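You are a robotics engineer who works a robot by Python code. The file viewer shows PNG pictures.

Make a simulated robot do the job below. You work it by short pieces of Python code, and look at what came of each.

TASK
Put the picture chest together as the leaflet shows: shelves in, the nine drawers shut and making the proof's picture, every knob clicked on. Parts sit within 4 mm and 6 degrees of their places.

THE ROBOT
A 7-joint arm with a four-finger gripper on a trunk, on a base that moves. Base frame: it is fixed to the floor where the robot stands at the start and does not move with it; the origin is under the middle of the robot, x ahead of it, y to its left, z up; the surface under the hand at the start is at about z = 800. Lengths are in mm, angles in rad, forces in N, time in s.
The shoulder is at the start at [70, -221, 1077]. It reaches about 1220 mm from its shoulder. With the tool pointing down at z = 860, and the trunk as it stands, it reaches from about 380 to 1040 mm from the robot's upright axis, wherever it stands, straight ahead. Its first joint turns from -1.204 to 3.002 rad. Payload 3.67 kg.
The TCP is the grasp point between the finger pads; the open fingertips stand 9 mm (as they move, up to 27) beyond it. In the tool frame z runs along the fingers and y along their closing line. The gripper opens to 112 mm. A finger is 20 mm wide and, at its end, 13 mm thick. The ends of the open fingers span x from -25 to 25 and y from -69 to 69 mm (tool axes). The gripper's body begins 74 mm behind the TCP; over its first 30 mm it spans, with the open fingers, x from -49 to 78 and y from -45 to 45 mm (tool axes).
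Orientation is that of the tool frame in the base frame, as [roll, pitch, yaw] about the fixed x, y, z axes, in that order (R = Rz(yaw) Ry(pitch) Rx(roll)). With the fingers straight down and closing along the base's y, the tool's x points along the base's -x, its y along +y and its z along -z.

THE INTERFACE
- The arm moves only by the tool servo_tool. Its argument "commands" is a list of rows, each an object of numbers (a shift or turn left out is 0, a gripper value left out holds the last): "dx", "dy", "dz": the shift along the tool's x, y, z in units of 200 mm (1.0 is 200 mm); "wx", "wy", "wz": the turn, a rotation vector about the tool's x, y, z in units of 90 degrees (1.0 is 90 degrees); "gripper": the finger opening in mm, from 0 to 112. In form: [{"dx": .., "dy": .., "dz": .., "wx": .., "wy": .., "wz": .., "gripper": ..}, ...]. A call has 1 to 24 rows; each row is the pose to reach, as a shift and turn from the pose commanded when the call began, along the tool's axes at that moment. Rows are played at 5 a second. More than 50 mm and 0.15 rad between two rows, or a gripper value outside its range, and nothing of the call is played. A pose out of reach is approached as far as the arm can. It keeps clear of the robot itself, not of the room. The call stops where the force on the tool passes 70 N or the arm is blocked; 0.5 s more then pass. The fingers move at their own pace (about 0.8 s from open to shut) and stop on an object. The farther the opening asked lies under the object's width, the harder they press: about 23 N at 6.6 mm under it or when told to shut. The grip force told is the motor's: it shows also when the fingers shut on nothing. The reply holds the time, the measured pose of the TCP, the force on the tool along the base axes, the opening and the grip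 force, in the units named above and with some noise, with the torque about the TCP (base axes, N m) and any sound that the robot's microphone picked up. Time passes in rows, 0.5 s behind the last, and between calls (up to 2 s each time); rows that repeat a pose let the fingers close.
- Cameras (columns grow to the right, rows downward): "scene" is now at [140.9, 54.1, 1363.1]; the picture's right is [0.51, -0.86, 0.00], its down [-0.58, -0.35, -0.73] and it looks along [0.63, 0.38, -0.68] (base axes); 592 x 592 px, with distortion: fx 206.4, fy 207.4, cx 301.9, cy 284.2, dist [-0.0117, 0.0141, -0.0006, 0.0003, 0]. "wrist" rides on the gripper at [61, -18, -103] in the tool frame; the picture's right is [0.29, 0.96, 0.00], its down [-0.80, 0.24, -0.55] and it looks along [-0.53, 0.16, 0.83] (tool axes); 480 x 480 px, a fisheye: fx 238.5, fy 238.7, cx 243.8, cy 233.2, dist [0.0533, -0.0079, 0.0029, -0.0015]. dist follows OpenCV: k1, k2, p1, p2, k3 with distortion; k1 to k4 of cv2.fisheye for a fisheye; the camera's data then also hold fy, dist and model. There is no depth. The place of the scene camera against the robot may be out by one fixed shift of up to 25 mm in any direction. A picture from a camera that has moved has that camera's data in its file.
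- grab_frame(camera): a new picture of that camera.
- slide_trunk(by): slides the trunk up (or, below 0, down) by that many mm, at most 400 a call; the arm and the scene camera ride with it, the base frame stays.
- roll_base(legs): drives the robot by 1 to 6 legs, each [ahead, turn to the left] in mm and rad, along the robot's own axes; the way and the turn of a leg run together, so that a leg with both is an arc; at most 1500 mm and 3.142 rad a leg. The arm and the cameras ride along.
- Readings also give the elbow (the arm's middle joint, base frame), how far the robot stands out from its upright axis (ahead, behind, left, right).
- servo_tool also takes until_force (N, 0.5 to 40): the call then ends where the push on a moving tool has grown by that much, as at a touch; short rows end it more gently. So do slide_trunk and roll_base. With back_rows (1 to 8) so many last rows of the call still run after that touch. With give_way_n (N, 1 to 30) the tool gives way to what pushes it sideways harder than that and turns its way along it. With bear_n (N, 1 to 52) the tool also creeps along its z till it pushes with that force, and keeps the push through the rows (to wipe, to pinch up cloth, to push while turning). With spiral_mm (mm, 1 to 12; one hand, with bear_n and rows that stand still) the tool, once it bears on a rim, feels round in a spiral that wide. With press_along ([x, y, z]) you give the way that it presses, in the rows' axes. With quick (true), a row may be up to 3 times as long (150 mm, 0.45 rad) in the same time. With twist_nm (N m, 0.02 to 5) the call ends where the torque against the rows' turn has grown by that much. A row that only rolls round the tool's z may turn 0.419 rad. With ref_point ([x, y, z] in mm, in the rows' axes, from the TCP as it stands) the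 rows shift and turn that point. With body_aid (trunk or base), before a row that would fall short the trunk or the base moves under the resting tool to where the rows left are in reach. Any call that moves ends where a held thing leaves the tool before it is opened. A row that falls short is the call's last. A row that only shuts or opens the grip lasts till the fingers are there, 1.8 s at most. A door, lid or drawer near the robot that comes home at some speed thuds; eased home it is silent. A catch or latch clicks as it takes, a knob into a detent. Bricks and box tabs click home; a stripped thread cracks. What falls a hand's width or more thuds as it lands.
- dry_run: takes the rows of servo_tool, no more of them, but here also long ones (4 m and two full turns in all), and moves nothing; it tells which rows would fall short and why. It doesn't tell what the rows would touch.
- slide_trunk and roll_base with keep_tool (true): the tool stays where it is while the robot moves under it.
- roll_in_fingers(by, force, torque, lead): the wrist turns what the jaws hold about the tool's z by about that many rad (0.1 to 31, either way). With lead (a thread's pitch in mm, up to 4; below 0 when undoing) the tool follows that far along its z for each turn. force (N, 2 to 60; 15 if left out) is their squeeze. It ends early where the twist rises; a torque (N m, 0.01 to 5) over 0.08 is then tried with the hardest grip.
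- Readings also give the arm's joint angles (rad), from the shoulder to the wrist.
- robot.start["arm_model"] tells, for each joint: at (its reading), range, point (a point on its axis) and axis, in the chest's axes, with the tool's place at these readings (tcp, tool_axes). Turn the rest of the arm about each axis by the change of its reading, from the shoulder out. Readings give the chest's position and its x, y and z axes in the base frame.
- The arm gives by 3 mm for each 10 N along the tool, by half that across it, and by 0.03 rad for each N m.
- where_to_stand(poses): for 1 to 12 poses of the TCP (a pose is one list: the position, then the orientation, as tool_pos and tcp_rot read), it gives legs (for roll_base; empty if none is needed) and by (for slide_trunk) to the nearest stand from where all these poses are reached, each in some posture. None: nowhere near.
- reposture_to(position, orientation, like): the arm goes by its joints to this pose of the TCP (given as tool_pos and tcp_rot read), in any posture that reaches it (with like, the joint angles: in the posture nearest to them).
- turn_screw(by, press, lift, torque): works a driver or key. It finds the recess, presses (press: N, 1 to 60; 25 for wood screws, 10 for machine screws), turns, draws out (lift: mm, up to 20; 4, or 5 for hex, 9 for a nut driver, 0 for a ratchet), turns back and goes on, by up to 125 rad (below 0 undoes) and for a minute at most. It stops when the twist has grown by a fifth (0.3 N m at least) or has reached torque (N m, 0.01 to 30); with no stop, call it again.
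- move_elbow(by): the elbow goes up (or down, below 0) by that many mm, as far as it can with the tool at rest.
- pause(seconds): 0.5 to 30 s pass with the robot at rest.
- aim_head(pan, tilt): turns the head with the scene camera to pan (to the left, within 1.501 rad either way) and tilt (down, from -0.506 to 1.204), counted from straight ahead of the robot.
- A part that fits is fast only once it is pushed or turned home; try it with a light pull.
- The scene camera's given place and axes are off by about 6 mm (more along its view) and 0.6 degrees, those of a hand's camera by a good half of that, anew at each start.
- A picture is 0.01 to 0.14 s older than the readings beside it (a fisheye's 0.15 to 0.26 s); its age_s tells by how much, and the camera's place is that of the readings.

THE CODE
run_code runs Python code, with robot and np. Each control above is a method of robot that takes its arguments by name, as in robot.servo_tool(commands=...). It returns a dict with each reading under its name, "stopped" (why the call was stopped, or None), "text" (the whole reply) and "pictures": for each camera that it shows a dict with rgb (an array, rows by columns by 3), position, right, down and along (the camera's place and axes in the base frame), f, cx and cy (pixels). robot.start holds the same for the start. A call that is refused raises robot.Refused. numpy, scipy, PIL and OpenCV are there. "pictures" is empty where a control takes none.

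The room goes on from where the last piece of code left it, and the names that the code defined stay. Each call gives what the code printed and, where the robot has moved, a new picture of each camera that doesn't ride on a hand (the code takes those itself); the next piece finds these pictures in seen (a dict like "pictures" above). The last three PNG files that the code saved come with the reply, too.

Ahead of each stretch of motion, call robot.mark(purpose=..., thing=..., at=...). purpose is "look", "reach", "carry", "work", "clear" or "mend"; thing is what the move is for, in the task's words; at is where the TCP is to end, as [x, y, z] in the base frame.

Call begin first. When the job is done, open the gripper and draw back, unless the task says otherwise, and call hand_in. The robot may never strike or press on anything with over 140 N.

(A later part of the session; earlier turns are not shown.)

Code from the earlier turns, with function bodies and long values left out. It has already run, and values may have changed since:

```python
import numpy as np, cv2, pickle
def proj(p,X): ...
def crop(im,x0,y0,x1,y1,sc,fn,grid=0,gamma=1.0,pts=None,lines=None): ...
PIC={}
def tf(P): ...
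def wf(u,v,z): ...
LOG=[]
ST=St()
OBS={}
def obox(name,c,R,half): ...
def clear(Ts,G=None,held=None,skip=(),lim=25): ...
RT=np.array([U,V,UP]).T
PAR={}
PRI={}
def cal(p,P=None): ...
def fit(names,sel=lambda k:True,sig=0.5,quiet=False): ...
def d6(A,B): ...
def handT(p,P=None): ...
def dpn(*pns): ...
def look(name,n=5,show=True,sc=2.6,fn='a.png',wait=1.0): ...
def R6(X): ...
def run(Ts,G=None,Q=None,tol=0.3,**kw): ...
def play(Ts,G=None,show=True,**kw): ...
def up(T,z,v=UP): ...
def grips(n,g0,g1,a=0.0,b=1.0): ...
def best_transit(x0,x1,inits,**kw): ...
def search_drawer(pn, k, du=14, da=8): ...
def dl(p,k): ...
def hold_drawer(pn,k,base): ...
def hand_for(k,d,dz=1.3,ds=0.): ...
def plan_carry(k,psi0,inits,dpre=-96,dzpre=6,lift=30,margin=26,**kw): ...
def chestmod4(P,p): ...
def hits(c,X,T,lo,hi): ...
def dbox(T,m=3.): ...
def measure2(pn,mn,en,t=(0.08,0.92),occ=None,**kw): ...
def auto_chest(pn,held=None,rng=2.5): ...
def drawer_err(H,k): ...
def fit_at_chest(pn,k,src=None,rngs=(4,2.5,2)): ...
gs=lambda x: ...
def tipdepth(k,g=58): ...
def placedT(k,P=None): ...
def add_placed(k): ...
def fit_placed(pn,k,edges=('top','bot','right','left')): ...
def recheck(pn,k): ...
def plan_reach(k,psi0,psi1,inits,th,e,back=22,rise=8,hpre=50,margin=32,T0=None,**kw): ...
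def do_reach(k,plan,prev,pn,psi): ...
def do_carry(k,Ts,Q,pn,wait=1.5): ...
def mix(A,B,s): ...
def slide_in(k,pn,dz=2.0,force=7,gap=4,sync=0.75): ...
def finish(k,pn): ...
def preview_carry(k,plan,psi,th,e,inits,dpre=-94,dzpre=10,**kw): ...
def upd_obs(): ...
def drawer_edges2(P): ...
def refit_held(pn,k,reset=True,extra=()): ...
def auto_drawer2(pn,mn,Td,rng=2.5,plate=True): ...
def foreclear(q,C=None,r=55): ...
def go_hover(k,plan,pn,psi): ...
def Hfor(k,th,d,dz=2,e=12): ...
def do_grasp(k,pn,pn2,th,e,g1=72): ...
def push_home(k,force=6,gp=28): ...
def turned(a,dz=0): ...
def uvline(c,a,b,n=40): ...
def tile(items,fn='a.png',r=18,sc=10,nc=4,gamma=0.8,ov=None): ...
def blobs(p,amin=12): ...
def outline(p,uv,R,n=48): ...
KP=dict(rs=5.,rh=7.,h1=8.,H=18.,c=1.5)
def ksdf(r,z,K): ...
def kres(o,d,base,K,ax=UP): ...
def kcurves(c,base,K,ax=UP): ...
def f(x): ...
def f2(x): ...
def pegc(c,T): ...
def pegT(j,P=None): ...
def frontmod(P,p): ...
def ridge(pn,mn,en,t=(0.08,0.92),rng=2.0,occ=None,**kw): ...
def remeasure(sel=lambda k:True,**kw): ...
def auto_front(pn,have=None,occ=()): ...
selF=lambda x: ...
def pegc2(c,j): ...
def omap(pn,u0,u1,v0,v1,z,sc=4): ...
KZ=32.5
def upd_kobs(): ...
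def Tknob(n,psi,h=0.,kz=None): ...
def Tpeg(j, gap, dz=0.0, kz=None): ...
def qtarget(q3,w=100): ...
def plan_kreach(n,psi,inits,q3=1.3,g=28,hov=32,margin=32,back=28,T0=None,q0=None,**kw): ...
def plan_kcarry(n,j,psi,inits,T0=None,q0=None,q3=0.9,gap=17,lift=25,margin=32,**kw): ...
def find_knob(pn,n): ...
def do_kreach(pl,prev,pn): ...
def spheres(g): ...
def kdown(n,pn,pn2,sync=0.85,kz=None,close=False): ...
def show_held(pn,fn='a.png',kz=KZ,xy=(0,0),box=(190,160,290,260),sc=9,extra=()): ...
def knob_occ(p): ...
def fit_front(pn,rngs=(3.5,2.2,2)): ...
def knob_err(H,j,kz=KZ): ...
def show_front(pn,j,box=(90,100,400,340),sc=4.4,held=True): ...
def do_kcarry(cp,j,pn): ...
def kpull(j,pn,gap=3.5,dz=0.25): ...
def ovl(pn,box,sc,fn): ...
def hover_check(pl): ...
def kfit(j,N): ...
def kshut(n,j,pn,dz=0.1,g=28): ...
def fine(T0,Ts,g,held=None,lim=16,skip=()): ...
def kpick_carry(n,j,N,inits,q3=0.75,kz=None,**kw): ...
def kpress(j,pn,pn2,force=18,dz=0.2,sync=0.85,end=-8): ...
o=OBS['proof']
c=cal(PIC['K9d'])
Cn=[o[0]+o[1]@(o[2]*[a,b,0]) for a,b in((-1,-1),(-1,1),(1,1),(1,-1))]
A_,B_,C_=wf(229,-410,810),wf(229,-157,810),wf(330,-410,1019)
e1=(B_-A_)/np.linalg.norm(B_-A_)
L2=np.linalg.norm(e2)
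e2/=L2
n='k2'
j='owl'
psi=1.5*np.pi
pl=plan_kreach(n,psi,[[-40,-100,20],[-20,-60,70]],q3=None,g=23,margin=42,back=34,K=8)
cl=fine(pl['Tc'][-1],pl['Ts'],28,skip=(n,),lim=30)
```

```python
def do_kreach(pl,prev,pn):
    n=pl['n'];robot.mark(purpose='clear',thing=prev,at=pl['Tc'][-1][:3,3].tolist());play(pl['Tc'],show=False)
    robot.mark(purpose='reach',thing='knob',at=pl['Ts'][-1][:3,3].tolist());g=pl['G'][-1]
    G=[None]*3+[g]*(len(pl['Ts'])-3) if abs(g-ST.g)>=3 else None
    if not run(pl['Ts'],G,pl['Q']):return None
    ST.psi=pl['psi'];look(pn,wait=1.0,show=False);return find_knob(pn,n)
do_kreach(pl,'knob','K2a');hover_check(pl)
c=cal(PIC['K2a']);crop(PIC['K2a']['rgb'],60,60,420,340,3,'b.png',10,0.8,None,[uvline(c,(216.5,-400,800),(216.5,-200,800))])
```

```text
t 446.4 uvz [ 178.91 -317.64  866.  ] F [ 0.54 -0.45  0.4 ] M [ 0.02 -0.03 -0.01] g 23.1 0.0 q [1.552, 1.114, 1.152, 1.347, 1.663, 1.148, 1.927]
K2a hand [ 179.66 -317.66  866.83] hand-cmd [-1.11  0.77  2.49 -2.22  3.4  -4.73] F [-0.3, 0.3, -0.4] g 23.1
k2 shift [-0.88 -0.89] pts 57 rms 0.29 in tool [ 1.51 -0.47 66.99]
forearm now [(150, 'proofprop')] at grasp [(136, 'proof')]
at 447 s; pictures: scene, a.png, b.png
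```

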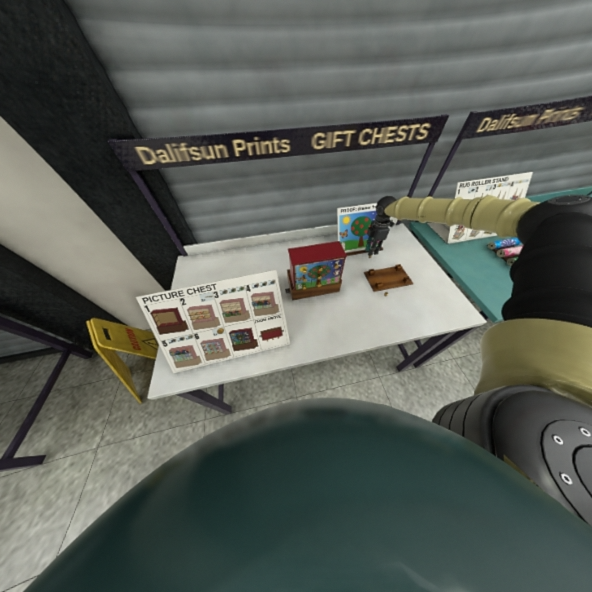

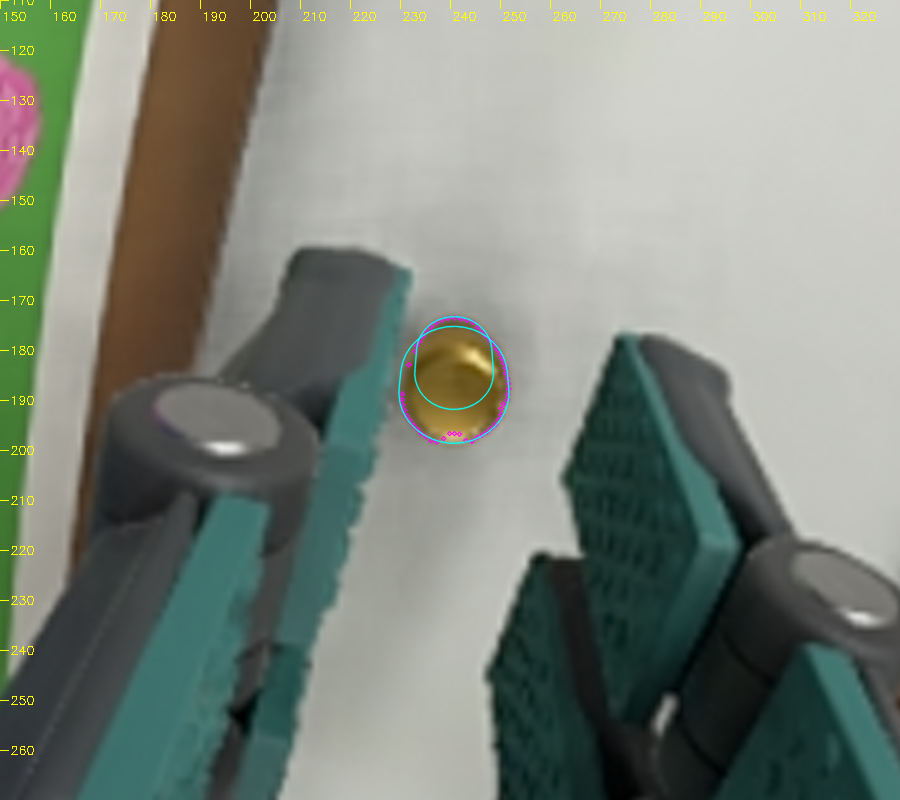

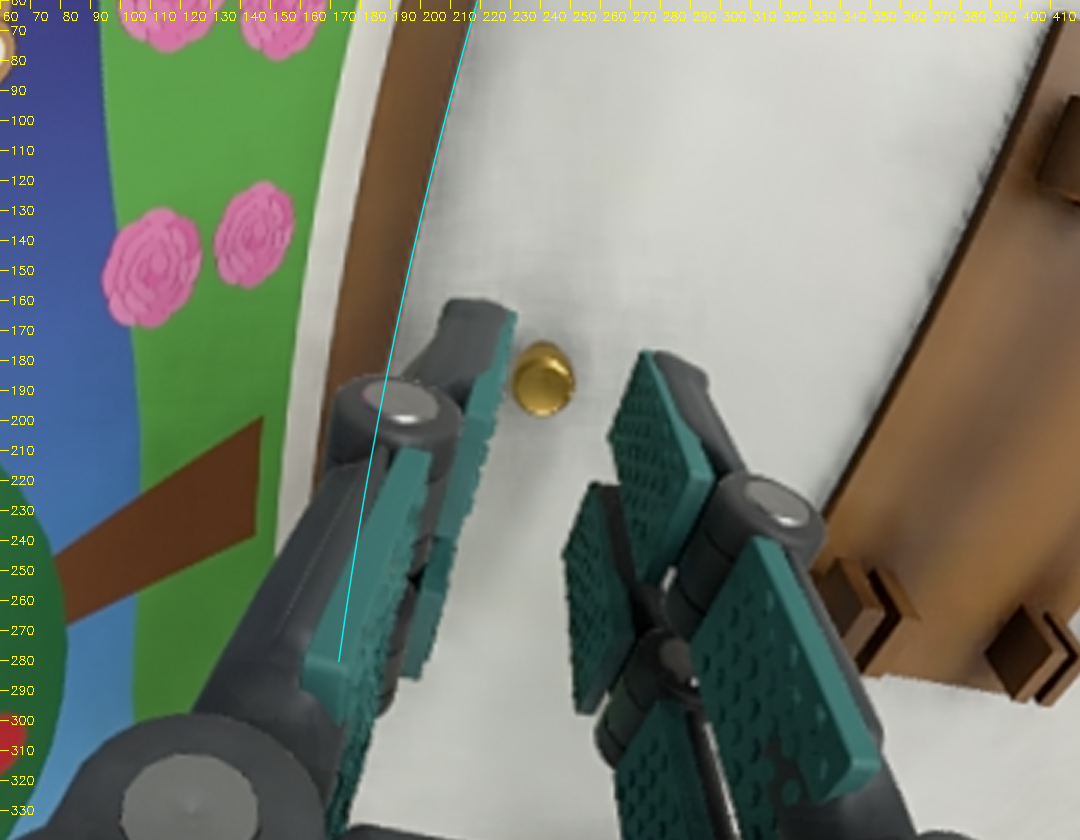

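```python
kdown.__defaults__=(0.8,None,False)
kpick_carry(n,j,'K2',[[-40,-60,80],[-20,0,120]],q3=None,K=8,lift=40)
```

```text
t 449.0 uvz [ 180.78 -319.31  832.5 ] F [-0.5   0.02  0.3 ] M [-0.01 -0.02 -0.03] g 10.1 22.7 q [1.508, 1.091, 1.14, 1.311, 1.672, 1.093, 1.904]
K2c hand [ 180.12 -319.6   832.55] hand-cmd [ 0.23 -0.28  0.2  -0.62 -2.71  3.72] F [0.2, 0.3, 0.5] g 10.1
 cost 4380
21 []
 sim margins [1.32 1.21 1.42 0.1  1.19 0.37 0.73] end [ 1.36  1.15  0.8   2.36 -0.82  1.62  2.11] elbow [-275. -449. 1226.] forearm (104, 'chest') maxdq 0.18 smin 0.57 q2max 1.36
 robust (np.float64(0.03), array([1.3 , 1.15, 1.41, 0.05, 1.17, 0.31, 0.7 ]))
  every row is in reach
 path [[168.0, -310.0, 880.0], [109.0, -268.0, 896.0], [47.0, -225.0, 894.0], [-15.0, -175.0, 894.0], [-65.0, -123.0, 916.0], [-74.0, -61.0, 949.0], [-54.0, -49.0, 956.0]]
fine []
t 454.6 uvz [-53.4 -48.9 955.2] F [-1.37 -0.56 -0.7 ] M [ 0.01  0.04 -0.02] g 10.1 22.8 q [1.342, 1.148, 0.815, 2.353, -0.826, 1.614, 2.112]
K2d hand [-53.45 -48.87 954.64] hand-cmd [ 0.25 -0.27 -1.41  0.88 -3.34  0.29] F [-0.7, 0.1, -0.2] g 10.1
K2drx=-0.56(0.82) K2dry=0.87(0.82) K2drz=-1.22(0.65) K2dtx=-0.17(0.10) K2dty=-0.46(0.08) K2dtz=-0.45(0.11) | rms 0.14
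    ('K2d', 'front', 'gv11') 15 mean -0.58 sd 0.39
  fitted hand - cmd [-0.2   0.19 -1.58 -0.33 -4.22 -0.27] {'right': np.float64(-0.18), 'up': np.float64(-0.64), 'gap': np.float64(17.2), 'tilt': [0.3, 4.2]}
at 456 s; pictures: scene, b.png, a.png
```

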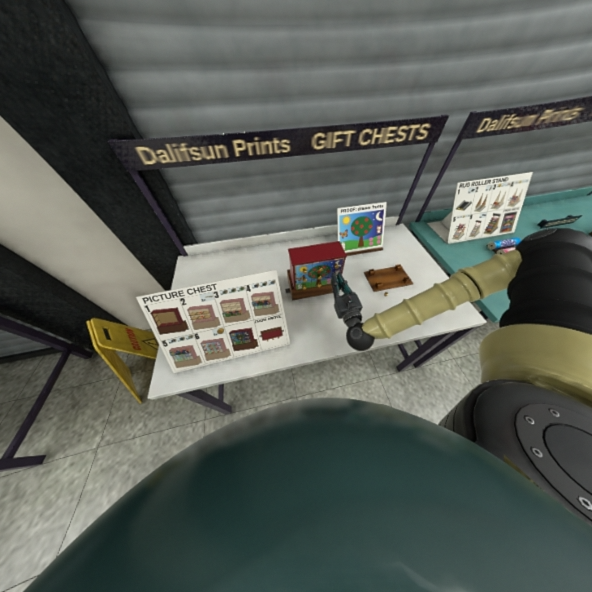

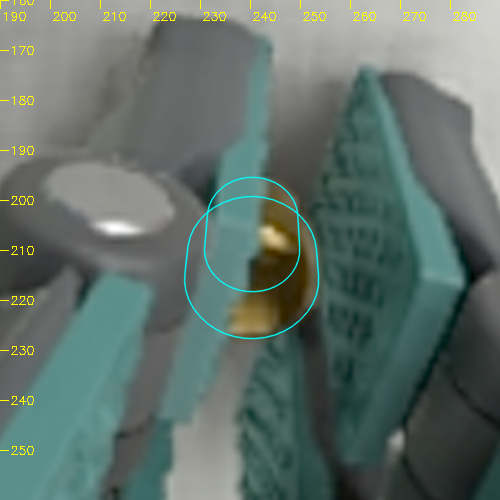

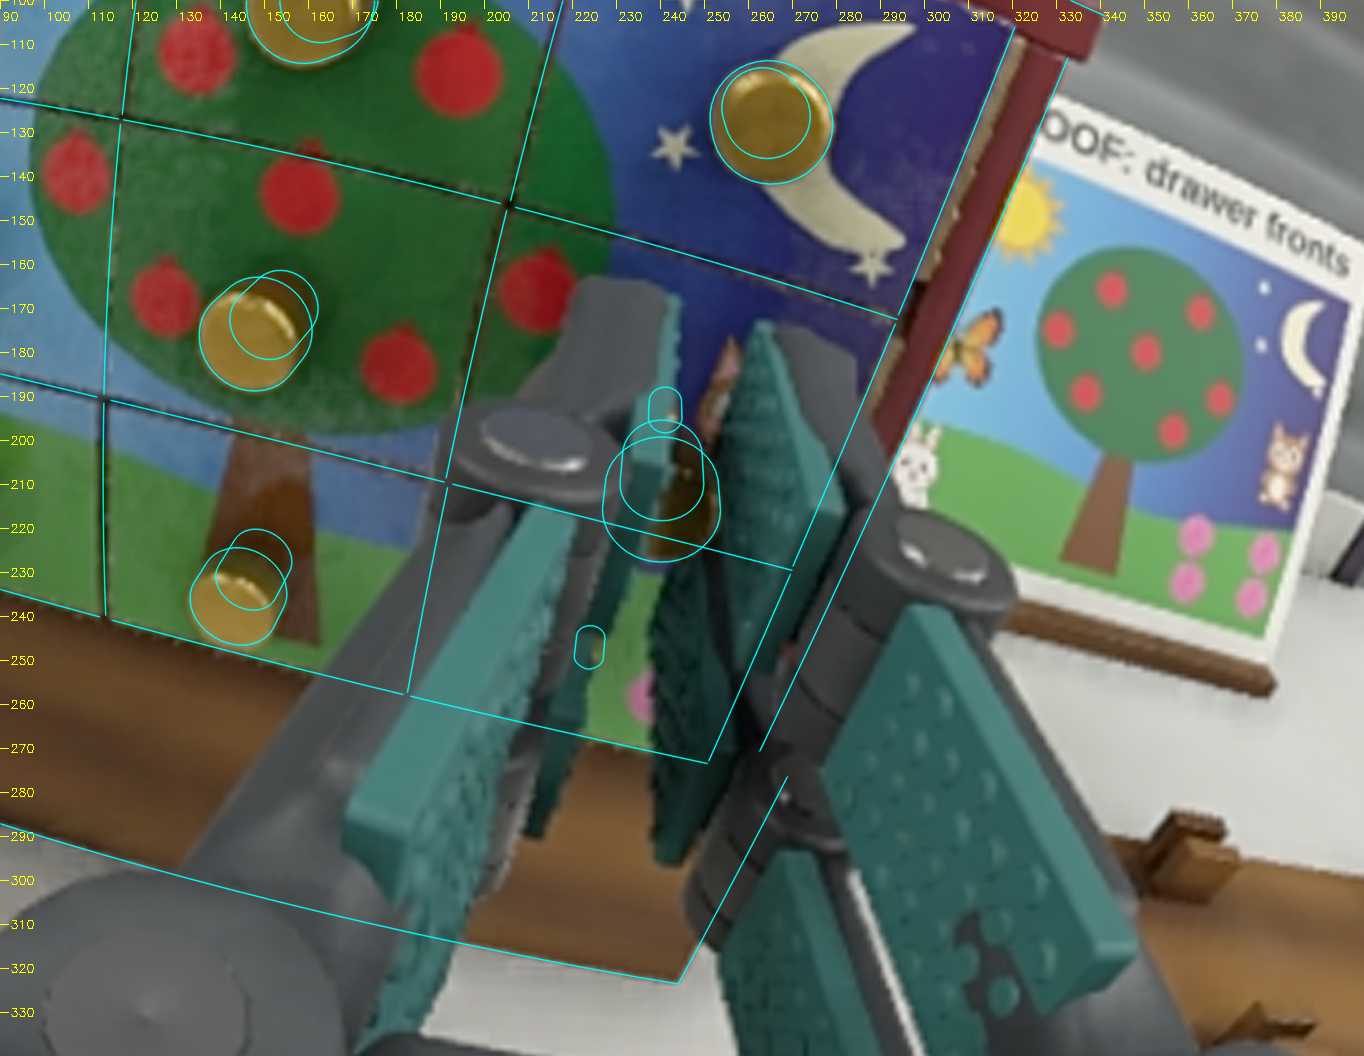

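```python
kpress.__defaults__=(18,0.0,0.7,-8)
kfit(j,'K2')
```

```text
t 458.3 uvz [-41.98 -48.72 955.7 ] F [-0.1  -1.22  0.  ] M [0.02 0.01 0.03] g 10.1 22.5 q [1.358, 1.145, 0.82, 2.335, -0.805, 1.592, 2.121]
    stopped in row 9 : the force on the tool changed by as much as was asked; the commanded pose now lies on the row's line, as far along as the tool got
K2e hand [-42.87 -49.58 955.59] hand-cmd [-0.46 -0.28 -0.01  0.17  0.68  0.09] F [0.0, 0.4, 0.6] g 10.1
K2erx=-0.51(0.78) K2ery=0.32(0.78) K2erz=-0.97(0.60) K2etx=-0.58(0.09) K2ety=-0.17(0.07) K2etz=1.44(0.10) | rms 0.13
    ('K2e', 'front', 'b2') 13 mean 0.15 sd 0.69
    ('K2e', 'front', 'gv10') 13 mean 0.29 sd 0.58
   {'right': np.float64(0.83), 'up': np.float64(-0.17), 'gap': np.float64(4.74), 'tilt': [-1.8, 1.9]}
NO SNAP
at 459 s; pictures: scene, a.png
```

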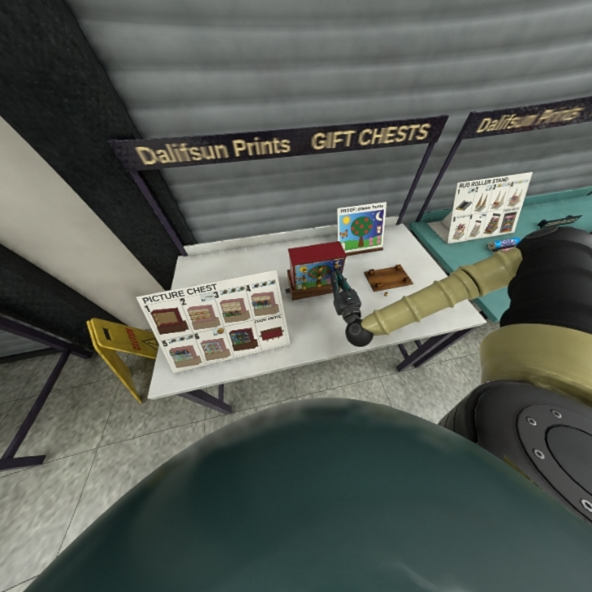

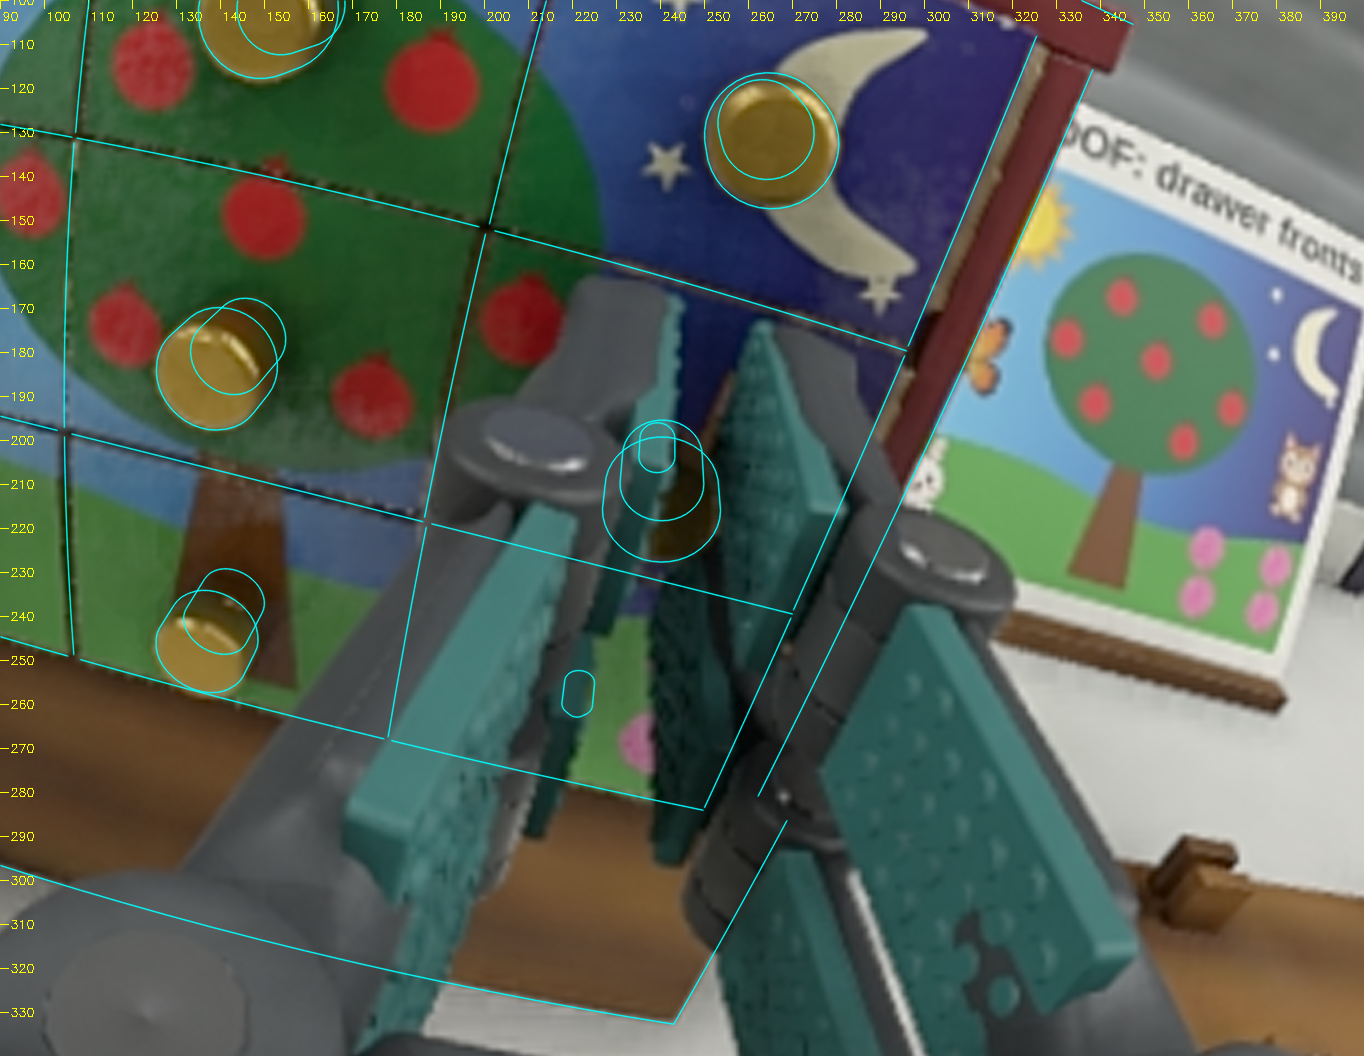

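```python
print(LOG[-1]['text'] if 'stopped in' in LOG[-1]['text'] else [l['text'] for l in LOG[-2:]])
PRI['owl_s']=(0,0.8);PRI['moon_s']=(0,0.8)
print(PAR['owl_s'],PAR['moon_s'])
fit(['owl_s','moon_s']+dpn('K2d','K2e'),lambda x:x[0] in('K2d','K2e'))
print(knob_err(handT(PIC['K2e']),j),knob_err(handT(PIC['K2d']),j))
V2=[('owl',pn) for pn in('K3d','K3e','K6d','K6d2','K9g','K4d')]
items=[(pn,proj(cal(PIC[pn]),(pegT(j_)@[0,0,3.5,1])[:3])) for j_,pn in V2]
tile(items,'a.png',r=10,sc=12,nc=6,gamma=0.65,ov=lambda i,pn:[(L,(0,255,255)) for L in pegc2(cal(PIC[pn]),V2[i][0])])
pns=['K2c','K2d','K2e','K9d','K9e','K3d']
tile([(pn,(243,210)) for pn in pns],'b.png',r=22,sc=10,nc=3,gamma=0.45,ov=lambda i,pn:[(L,(0,255,255)) for L in kcurves(cal(PIC[pn]),(handT(PIC[pn])@[0,0,KZ,1])[:3],KP,-handT(PIC[pn])[:3,2])])
```

```text
clock: 458.3
tool_pos: [483.6, 209.7, 955.7]
tcp_rot: [-0.617, -1.568, -1.825]
force: [0.7, -1.0, 0.0]
moment: [0.01, 0.02, 0.03]
grip_width: 10.1
grip_force: 22.5
joint angles: [1.358, 1.145, 0.82, 2.335, -0.805, 1.592, 2.121]
elbow: [559.4, -244.5, 1230.9]
joints allow a turn about the tool's z of: [0.873, -5.585]
trunk travel left (down, up): [-752.0, 88.0]
robot x, y, heading: [-148.4, -0.6, 0.822]
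stands out: [611.0, 280.0, 300.0, 776.0]
chest position: [-146.3, -0.5, 1303.4]
chest axes: [[0.679, 0.7342, 0.0001], [-0.7342, 0.679, 0.0006], [0.0003, -0.0005, 1.0]]
head pan, tilt: [-0.349, 0.901]
stopped in row 9: the force on the tool changed by as much as was asked; the commanded pose now lies on the row's line, as far along as the tool got
0.41182831798986413 0.5
owl_s=0.67(0.12) moon_s=0.53(0.11) K2drx=-0.61(0.83) K2dry=0.76(0.83) K2drz=-1.18(0.66) K2dtx=-0.19(0.10) K2dty=-0.51(0.09) K2dtz=-0.40(0.12) K2erx=-0.64(0.79) K2ery=0.24(0.79) K2erz=-0.98(0.62) K2etx=-0.59(0.09) K2ety=-0.22(0.08) K2etz=1.46(0.11) | rms 0.13
{'right': np.float64(1.05), 'up': np.float64(-0.19), 'gap': np.float64(4.72), 'tilt': [-1.6, 1.8]} {'right': np.float64(0.02), 'up': np.float64(-0.67), 'gap': np.float64(17.15), 'tilt': [0.3, 4.1]}
at 459 s; pictures: a.png, b.png
```

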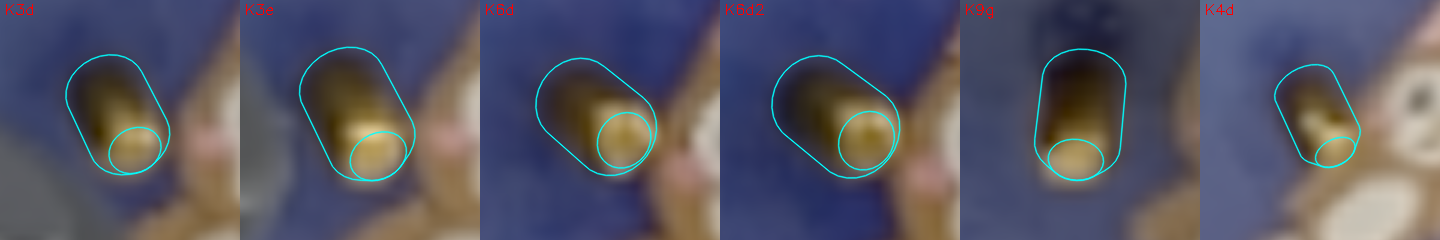

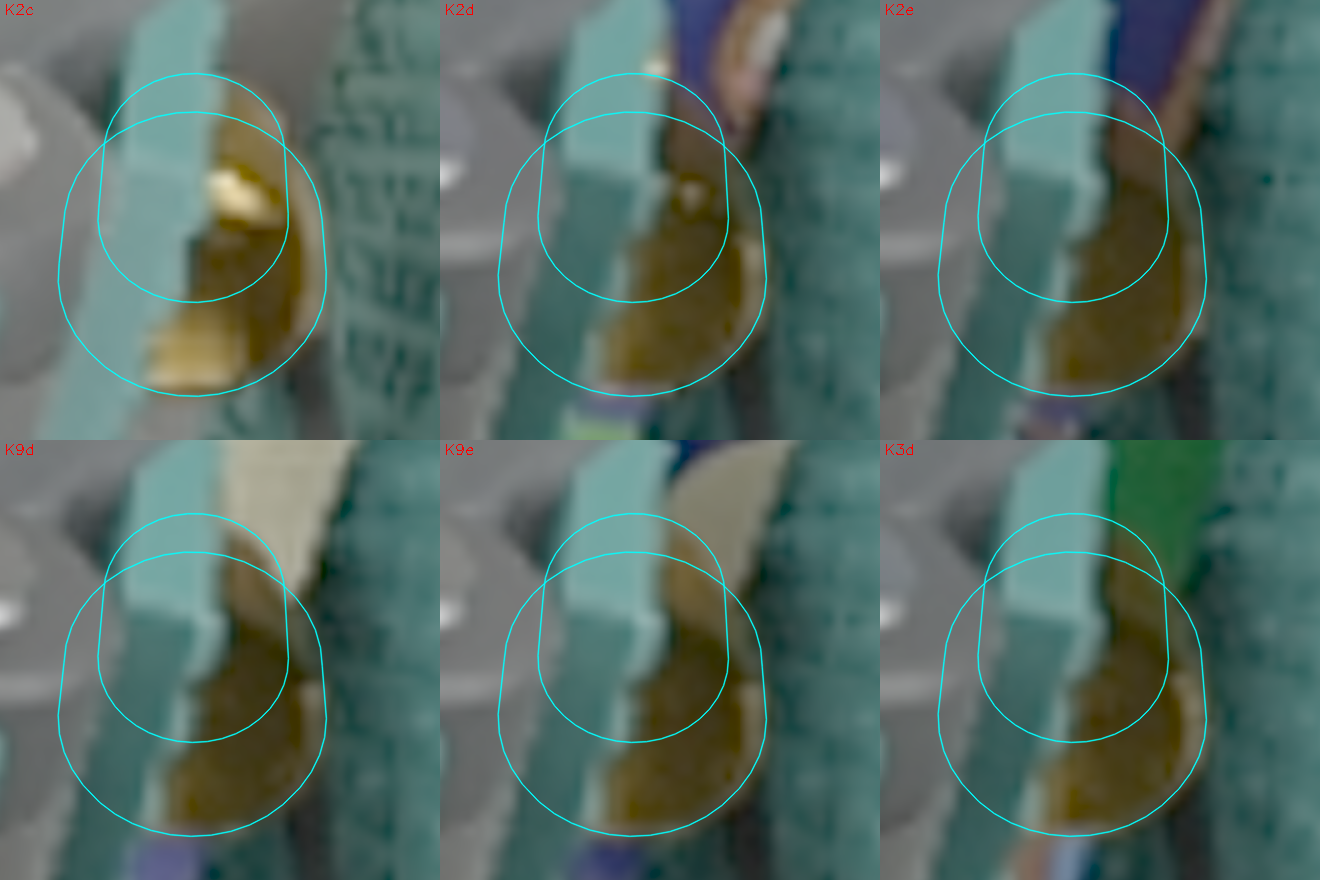

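```python
ST.cmd=mix(ST.cmd,handT(PIC['K2e']),0.9)
robot.mark(purpose='mend',thing='knob',at=Tpeg(j,8.5)[:3,3].tolist())
r=play([Tpeg(j,8.5,0.2)]);p=look('K2Bd',wait=0.5,show=False);fit_front('K2Bd');print(knob_err(handT(p),j),d6(ST.cmd,handT(p)))
```

```text
t 459.3 uvz [-45.76 -48.59 956.5 ] F [-0.51  0.16  0.  ] M [-0.02 -0.01 -0.01] g 10.1 22.8 q [1.356, 1.147, 0.819, 2.344, -0.81, 1.597, 2.117]
K2Bd hand [-45.68 -48.86 956.22] hand-cmd [-0.48 -0.58  0.77  1.74 -0.55  1.34] F [-0.3, 0.3, 0.1] g 10.1
K2Bdrx=-0.02(0.79) K2Bdry=0.89(0.79) K2Bdrz=-2.16(0.61) K2Bdtx=-0.51(0.09) K2Bdty=0.07(0.07) K2Bdtz=0.22(0.10) | rms 0.12
{'right': np.float64(0.59), 'up': np.float64(0.51), 'gap': np.float64(8.77), 'tilt': [-1.3, 1.5]} [-0.26 -0.64  0.26 -0.42 -1.45  1.32]
at 460 s; pictures: scene
```

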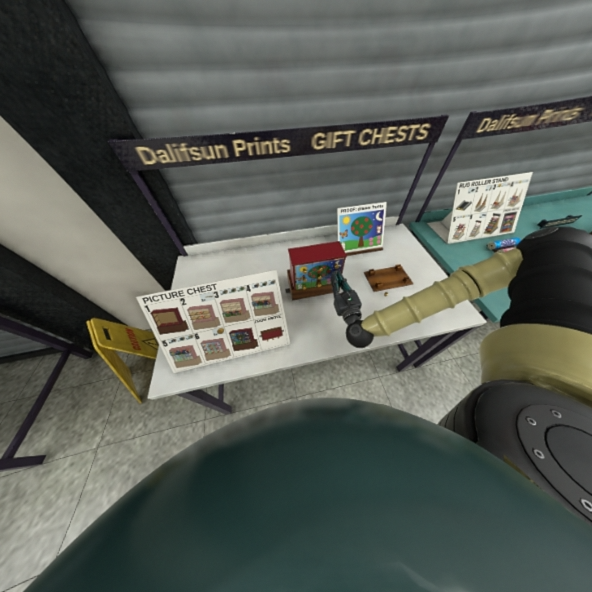

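```python
ST.cmd=handT(PIC['K2Bd']).copy()
robot.mark(purpose='work',thing='knob',at=Tpeg(j,0)[:3,3].tolist())
r=play([Tpeg(j,g_,0.3) for g_ in np.arange(6.8,-7.5,-2.0)],until_force=20);p=look('K2Be',wait=0.5,show=False);fit_front('K2Be');print(knob_err(handT(p),j))
if 'snap' in r['text']:
    r=kpull(j,'K2Bf',dz=0.2);tile([(pn,(250,205)) for pn in('K2Be','K2Bf')],'a.png',r=70,sc=4.5,nc=2,gamma=0.6)
else:show_front('K2Be',j)
```

```text
t 461.7 uvz [-36.62 -47.57 955.5 ] F [-14.53   0.45  -2.8 ] M [-0.03  0.04 -0.02] g 10.1 23.1 q [1.363, 1.138, 0.826, 2.328, -0.787, 1.587, 2.121]
    heard : snap
K2Be hand [-36.93 -48.09 955.49] hand-cmd [-7.42  0.06 -0.06  1.25  2.78 -0.95] F [-11.0, -9.7, -2.9] g 10.1
K2Berx=0.02(0.77) K2Bery=1.32(0.76) K2Berz=-1.10(0.61) K2Betx=-0.08(0.09) K2Bety=-0.36(0.06) K2Betz=0.46(0.10) | rms 0.14
    ('K2Be', 'front', 'r1') 5 mean -0.93 sd 0.18
{'right': np.float64(-0.45), 'up': np.float64(0.11), 'gap': np.float64(-0.24), 'tilt': [0.9, -1.5]}
t 463.0 uvz [-39.82 -48.3  956.7 ] F [ 1.03 -0.33  0.6 ] M [ 0.01  0.02 -0.03] g 10.1 23.3 q [1.36, 1.14, 0.82, 2.337, -0.798, 1.597, 2.119]
K2Bf hand [-40.52 -48.76 955.92] hand-cmd [-0.31 -0.52  0.47  1.95  1.8  -0.98] F [-0.3, 0.2, -0.8] g 10.1
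at 464 s; pictures: scene, a.png
```

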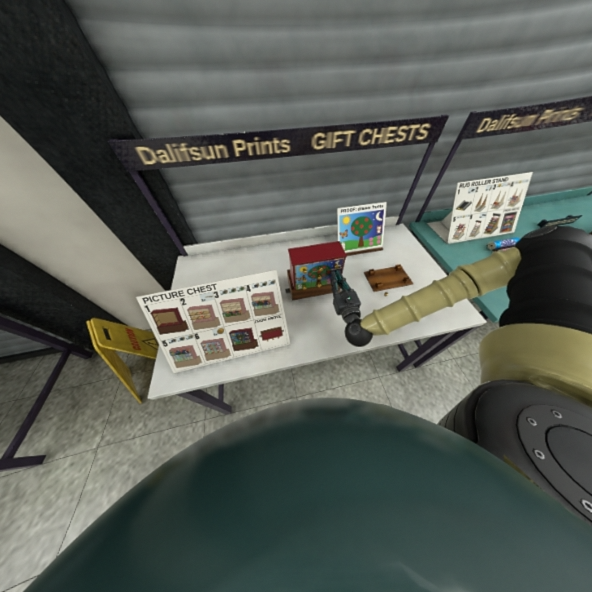

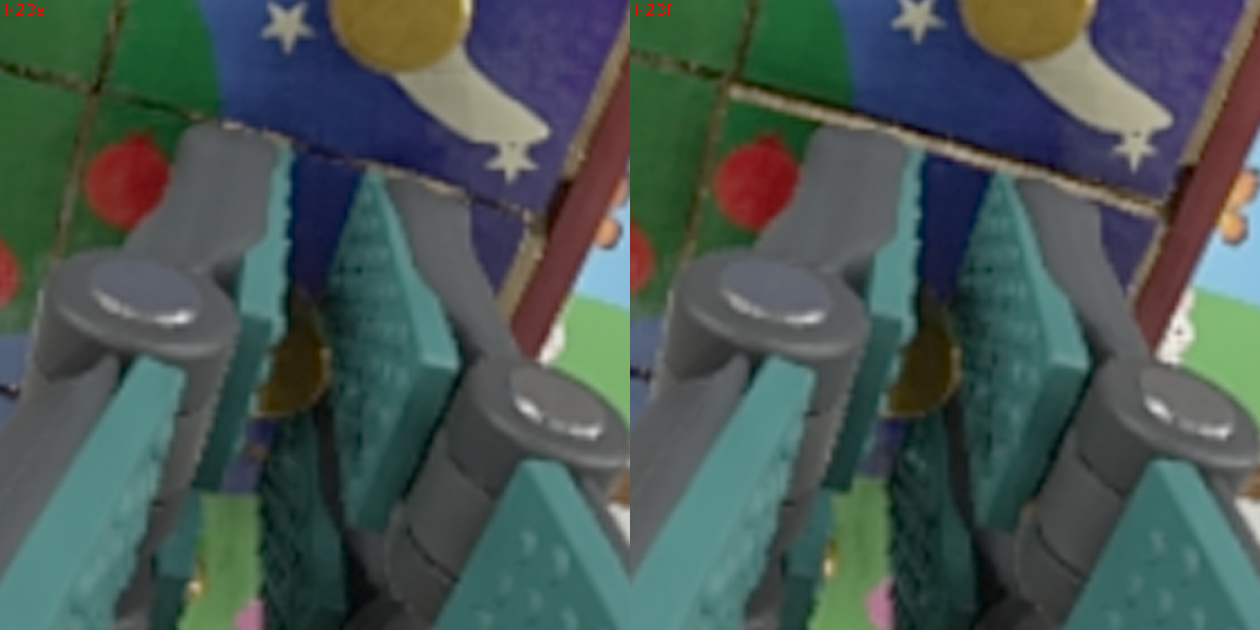

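```python
kshut(n,j,'K2g',dz=0.0)
KZ=33.7;knob_err.__defaults__=(KZ,);show_held.__defaults__=('a.png',KZ,(0,0),(190,160,290,260),9,())
obox('rack',wf(33,-348,802.6),RT,[61.5,100,2.8])
n='k1';j='flowers';psi=np.pi
pl=plan_kreach(n,psi,[[-40,-60,20],[-40,0,0]],q3=None,margin=36,back=34,K=7)
cl=fine(pl['Tc'][-1],pl['Ts'],28,skip=(n,),lim=30);print(cl)
plan_kcarry(n,j,psi,[[-40,-20,40],[-40,0,0]],T0=pl['Tg'],q0=pl['qg'],q3=None,margin=34,K=7,lift=34);
```

```text
t 464.1 uvz [-36.54 -49.2  955.8 ] F [-4.23  1.16 -1.  ] M [-0.02  0.03 -0.1 ] g 10.1 22.5 q [1.363, 1.138, 0.824, 2.33, -0.791, 1.59, 2.121]
K2g hand [-36.64 -49.3  956.14] hand-cmd [-2.53 -1.11  0.89  1.7   1.15 -1.58] F [0.3, -0.1, 0.0] g 28.0
K2grx=0.77(0.77) K2gry=0.81(0.76) K2grz=-1.89(0.59) K2gtx=-0.37(0.08) K2gty=-1.16(0.07) K2gtz=0.27(0.10) | rms 0.16
 cost 4092
16 [(16.1, 'tips', 'blk0', 14)]
 sim margins [0.53 1.18 1.77 0.11 1.38 0.37 0.87] end [2.38 1.34 0.17 1.97 1.49 0.95 0.67] elbow [-384. -507. 1368.] forearm (127, 'table') maxdq 0.30 smin 0.30 q2max 1.38
 robust (np.float64(0.12), array([0.48, 1.02, 1.75, 0.08, 1.2 , 0.35, 0.85]))
  every row is in reach
 at grasp [(2.6, 'tips', 'rack', 0), (11.6, 'tips', 'blk0', 0), (19.2, 'links', 'blk0', 0)] [(186, 'chest')] [2.26 1.29 0.2  1.94 1.48 0.86 0.69]
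 path [[-87.0, -38.0, 905.0], [-84.0, -38.0, 877.0], [-81.0, -80.0, 874.0], [-80.0, -184.0, 876.0], [-57.0, -290.0, 875.0]]
[(16.1, 'tips', 'blk0', 47), (23.6, 'tips', 'kn_owl', 0), (30.0, 'tips', 'kn_moon', 0)]
 cost 108302
21 []
 sim margins [-0.24  0.55  1.47  0.05  1.38  0.78  0.66] end [ 3.21  2.01 -0.94  2.28 -1.02  1.2   1.84] elbow [-463. -469. 1056.] forearm (69, 'table') maxdq 0.59 smin 0.18 q2max 2.01
 robust (np.float64(0.08), array([-0.26,  0.43,  1.43,  0.02,  1.35,  0.71,  0.59]))
  
 path [[-78.0, -288.0, 862.0], [-156.0, -272.0, 870.0], [-188.0, -266.0, 875.0], [-203.0, -257.0, 914.0], [-150.0, -178.0, 944.0], [-86.0, -70.0, 916.0], [-55.0, -49.0, 909.0]]
at 466 s; pictures: scene, b.png
```

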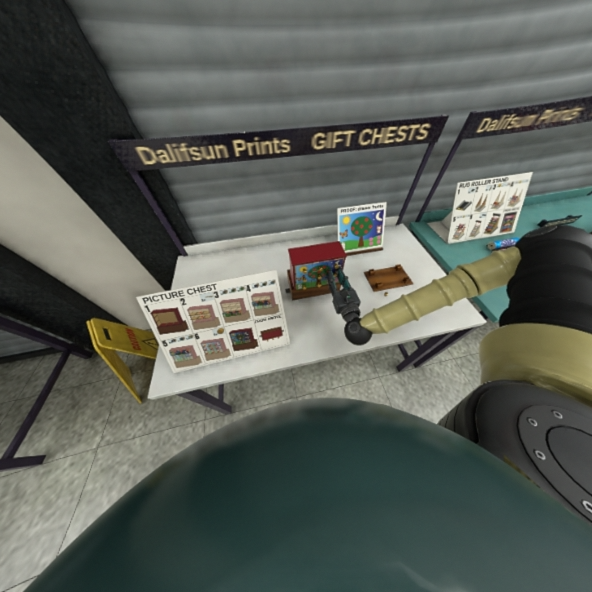

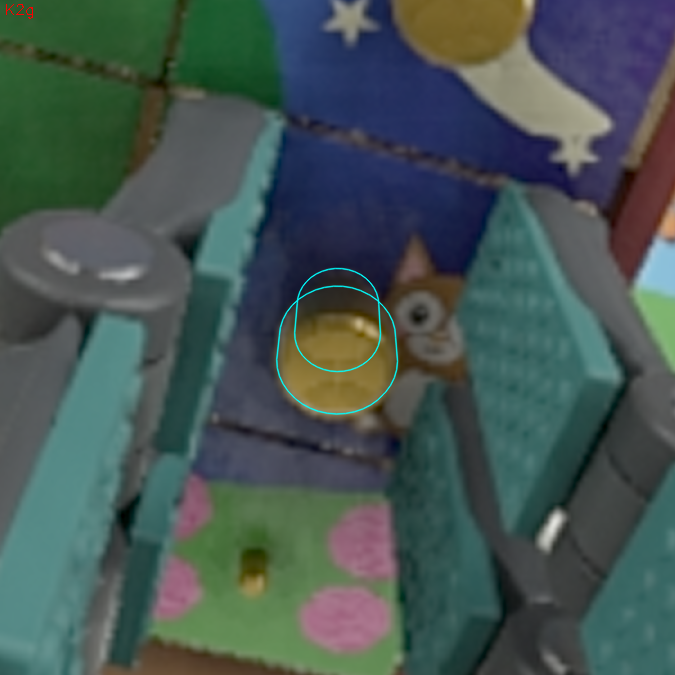

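```python
R_={}
for ps_,q3 in((270,1.3),(270,None),(180,1.3)):
    print('==',ps_,q3)
    pl=plan_kreach(n,np.radians(ps_),[[-40,-60,20],[0,-80,40],[-20,-100,0]],q3=q3,g=23 if ps_==270 else 28,margin=36,back=34,K=7,s0=0.4) if False else plan_kreach(n,np.radians(ps_),[[-40,-60,20],[0,-80,40],[-20,-100,0]],q3=q3,g=23 if ps_==270 else 28,margin=36,back=34,K=7)
    R_[ps_,q3]=pl
    plan_kcarry(n,j,np.radians(ps_),[[0,40,20],[-20,0,40],[10,80,0]],T0=pl['Tg'],q0=pl['qg'],q3=None,margin=34,K=7,lift=34);
```

```text
== 270 1.3
 cost 10001
19 [(16.2, 'tips', 'blk0', 17)]
 sim margins [1.33 1.06 1.48 0.05 1.48 0.37 0.7 ] end [1.61 1.51 1.07 1.97 1.38 1.15 2.21] elbow [-428. -524. 1288.] forearm (110, 'chest') maxdq 0.17 smin 0.61 q2max 1.51
 robust (np.float64(0.03), array([1.29, 1.02, 1.44, 0.02, 1.44, 0.33, 0.66]))
  every row is in reach
 at grasp [(3.1, 'tips', 'rack', 0), (12.1, 'tips', 'blk0', 0), (15.6, 'links', 'blk0', 0)] [(189, 'chest')] [1.58 1.48 1.04 1.94 1.36 1.09 2.22]
 path [[-90.0, -74.0, 927.0], [-90.0, -103.0, 901.0], [-76.0, -134.0, 887.0], [-53.0, -170.0, 888.0], [-35.0, -219.0, 892.0], [-54.0, -290.0, 875.0]]
 cost 7454
21 []
 sim margins [1.33 1.07 1.48 0.06 1.49 0.32 0.66] end [ 1.31  1.07  0.76  2.28 -0.84  1.67  2.18] elbow [-251. -428. 1207.] forearm (84, 'table') maxdq 0.17 smin 0.62 q2max 1.49
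 robust (np.float64(0.03), array([1.32, 1.05, 1.47, 0.02, 1.47, 0.27, 0.62]))
  
 path [[-47.0, -257.0, 882.0], [-55.0, -174.0, 899.0], [-72.0, -137.0, 903.0], [-82.0, -107.0, 906.0], [-83.0, -79.0, 908.0], [-77.0, -54.0, 909.0], [-55.0, -49.0, 909.0]]
== 270 None
 cost 9578
19 [(16.2, 'tips', 'blk0', 17)]
 sim margins [1.26 1.06 1.55 0.05 1.47 0.37 0.73] end [1.68 1.5  1.   1.97 1.39 1.15 2.21] elbow [-427. -524. 1290.] forearm (112, 'chest') maxdq 0.18 smin 0.56 q2max 1.50
 robust (np.float64(0.02), array([1.23, 1.02, 1.52, 0.02, 1.43, 0.33, 0.7 ]))
  every row is in reach
 at grasp [(3.1, 'tips', 'rack', 0), (12.1, 'tips', 'blk0', 0), (15.6, 'links', 'blk0', 0)] [(189, 'chest')] [1.64 1.47 0.97 1.94 1.37 1.08 2.22]
 path [[-89.0, -68.0, 926.0], [-91.0, -89.0, 896.0], [-76.0, -118.0, 877.0], [-54.0, -159.0, 880.0], [-35.0, -215.0, 891.0], [-54.0, -290.0, 876.0]]
 cost 7239
21 []
 sim margins [1.26 1.07 1.56 0.05 1.49 0.29 0.65] end [ 1.35  1.05  0.71  2.28 -0.83  1.69  2.21] elbow [-239. -420. 1215.] forearm (85, 'table') maxdq 0.17 smin 0.60 q2max 1.49
 robust (np.float64(0.03), array([1.25, 1.05, 1.55, 0.02, 1.47, 0.24, 0.61]))
  
 path [[-47.0, -257.0, 882.0], [-54.0, -175.0, 901.0], [-71.0, -139.0, 905.0], [-81.0, -109.0, 908.0], [-82.0, -80.0, 909.0], [-77.0, -54.0, 909.0], [-55.0, -49.0, 909.0]]
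== 180 1.3
 cost 8914
15 [(16.1, 'tips', 'blk0', 13)]
 sim margins [1.17 1.07 1.66 0.07 1.47 0.37 0.9 ] end [1.78 1.5  0.9  1.97 1.39 1.14 0.64] elbow [-425. -524. 1294.] forearm (111, 'chest') maxdq 0.22 smin 0.61 q2max 1.50
 robust (np.float64(0.02), array([1.15, 1.04, 1.63, 0.04, 1.45, 0.34, 0.88]))
  every row is in reach
 at grasp [(2.6, 'tips', 'rack', 0), (11.6, 'tips', 'blk0', 0), (19.2, 'links', 'blk0', 0)] [(188, 'chest')] [1.74 1.47 0.87 1.94 1.38 1.07 0.66]
 path [[-90.0, -89.0, 917.0], [-78.0, -147.0, 884.0], [-41.0, -203.0, 878.0], [-19.0, -245.0, 891.0], [-57.0, -293.0, 866.0]]
 cost 6078
18 []
 sim margins [1.17 1.08 1.66 0.13 1.48 0.33 0.83] end [ 1.28  1.09  0.79  2.28 -0.85  1.66  2.17] elbow [-257. -431. 1203.] forearm (84, 'table') maxdq 0.21 smin 0.61 q2max 1.49
 robust (np.float64(0.02), array([1.15, 1.06, 1.65, 0.11, 1.45, 0.29, 0.81]))
  
 path [[-38.0, -263.0, 888.0], [-31.0, -209.0, 885.0], [-56.0, -173.0, 873.0], [-72.0, -115.0, 885.0], [-76.0, -61.0, 905.0], [-55.0, -49.0, 909.0]]
at 466 s; pictures: scene
```

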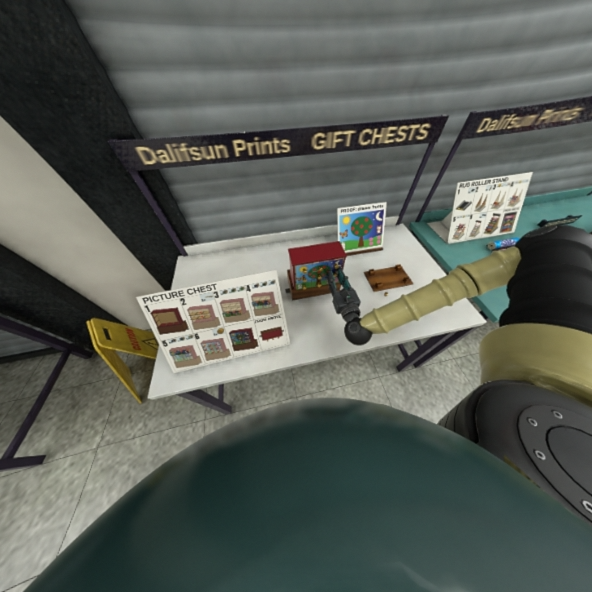

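```python
psi=np.pi
pl=plan_kreach(n,psi,[[-20,-60,20],[0,-80,40]],q3=1.0,g=28,margin=36,back=34,K=7,q2max=1.56)
cl=fine(pl['Tc'][-1],pl['Ts'],28,skip=(n,),lim=30);print(cl)
plan_kcarry(n,j,psi,[[0,-20,20],[-20,0,40]],T0=pl['Tg'],q0=pl['qg'],q3=0.8,margin=34,K=7,lift=34,q2max=1.56);
```

```text
cost 2446
14 [(16.1, 'tips', 'blk0', 12)]
 sim margins [1.19 1.   1.63 0.05 1.47 0.37 0.9 ] end [1.76 1.5  0.92 1.97 1.39 1.14 0.64] elbow [-425. -524. 1293.] forearm (127, 'table') maxdq 0.24 smin 0.48 q2max 1.56
 robust (np.float64(0.02), array([1.17, 0.99, 1.61, 0.03, 1.44, 0.33, 0.88]))
  every row is in reach
 at grasp [(2.6, 'tips', 'rack', 0), (11.6, 'tips', 'blk0', 0), (19.2, 'links', 'blk0', 0)] [(188, 'chest')] [1.72 1.47 0.89 1.94 1.37 1.07 0.66]
 path [[-92.0, -106.0, 929.0], [-88.0, -162.0, 908.0], [-72.0, -213.0, 895.0], [-60.0, -276.0, 885.0]]
[(16.1, 'tips', 'blk0', 41), (23.6, 'tips', 'kn_owl', 0), (28.7, 'tips', 'kn_moon', 0)]
 cost 2307
17 []
 sim margins [1.19 1.   1.64 0.07 1.48 0.34 0.84] end [ 1.27  1.09  0.81  2.28 -0.85  1.65  2.17] elbow [-259. -433. 1201.] forearm (83, 'table') maxdq 0.23 smin 0.49 q2max 1.56
 robust (np.float64(0.02), array([1.17, 0.98, 1.62, 0.04, 1.46, 0.3 , 0.82]))
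  
 path [[-62.0, -271.0, 884.0], [-71.0, -201.0, 902.0], [-77.0, -140.0, 907.0], [-79.0, -89.0, 910.0], [-69.0, -49.0, 909.0]]
at 466 s; pictures: scene
```

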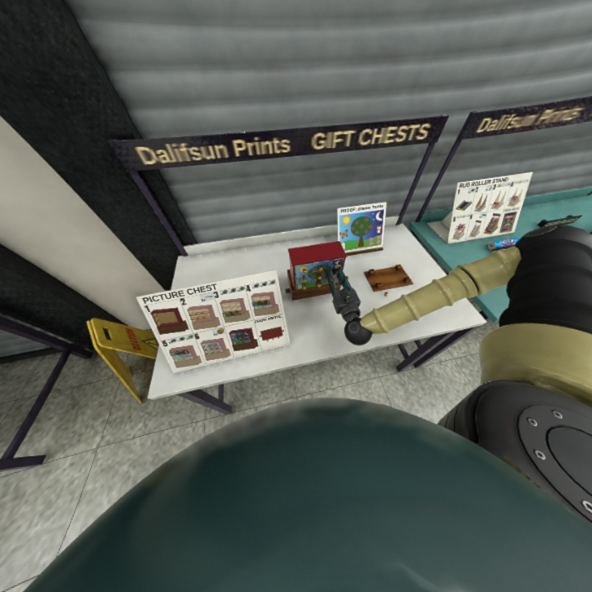

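```python
do_kreach(pl,'knob','K1a');hover_check(pl)
c=cal(PIC['K1a']);crop(PIC['K1a']['rgb'],120,60,380,280,3.5,'b.png',10,0.8,None,[uvline(c,(-28.4,-400,805.3),(-28.4,-248,805.3))])
```

```text
t 469.6 uvz [ -57.31 -292.3   865.1 ] F [ 0.05 -0.56 -0.4 ] M [0.03 0.02 0.  ] g 28.0 0.1 q [1.799, 1.499, 0.874, 1.97, 1.395, 1.138, 0.641]
K1a hand [ -57.19 -292.8   864.62] hand-cmd [-0.63  0.32 -0.92 -0.56  2.44 -1.12] F [-0.2, 0.0, 0.3] g 28.0
k1 shift [0.04 0.51] pts 64 rms 0.32 in tool [ 0.82 -0.23 64.77]
forearm now [(197, 'chest')] at grasp [(188, 'chest')]
at 471 s; pictures: scene, a.png, b.png
```

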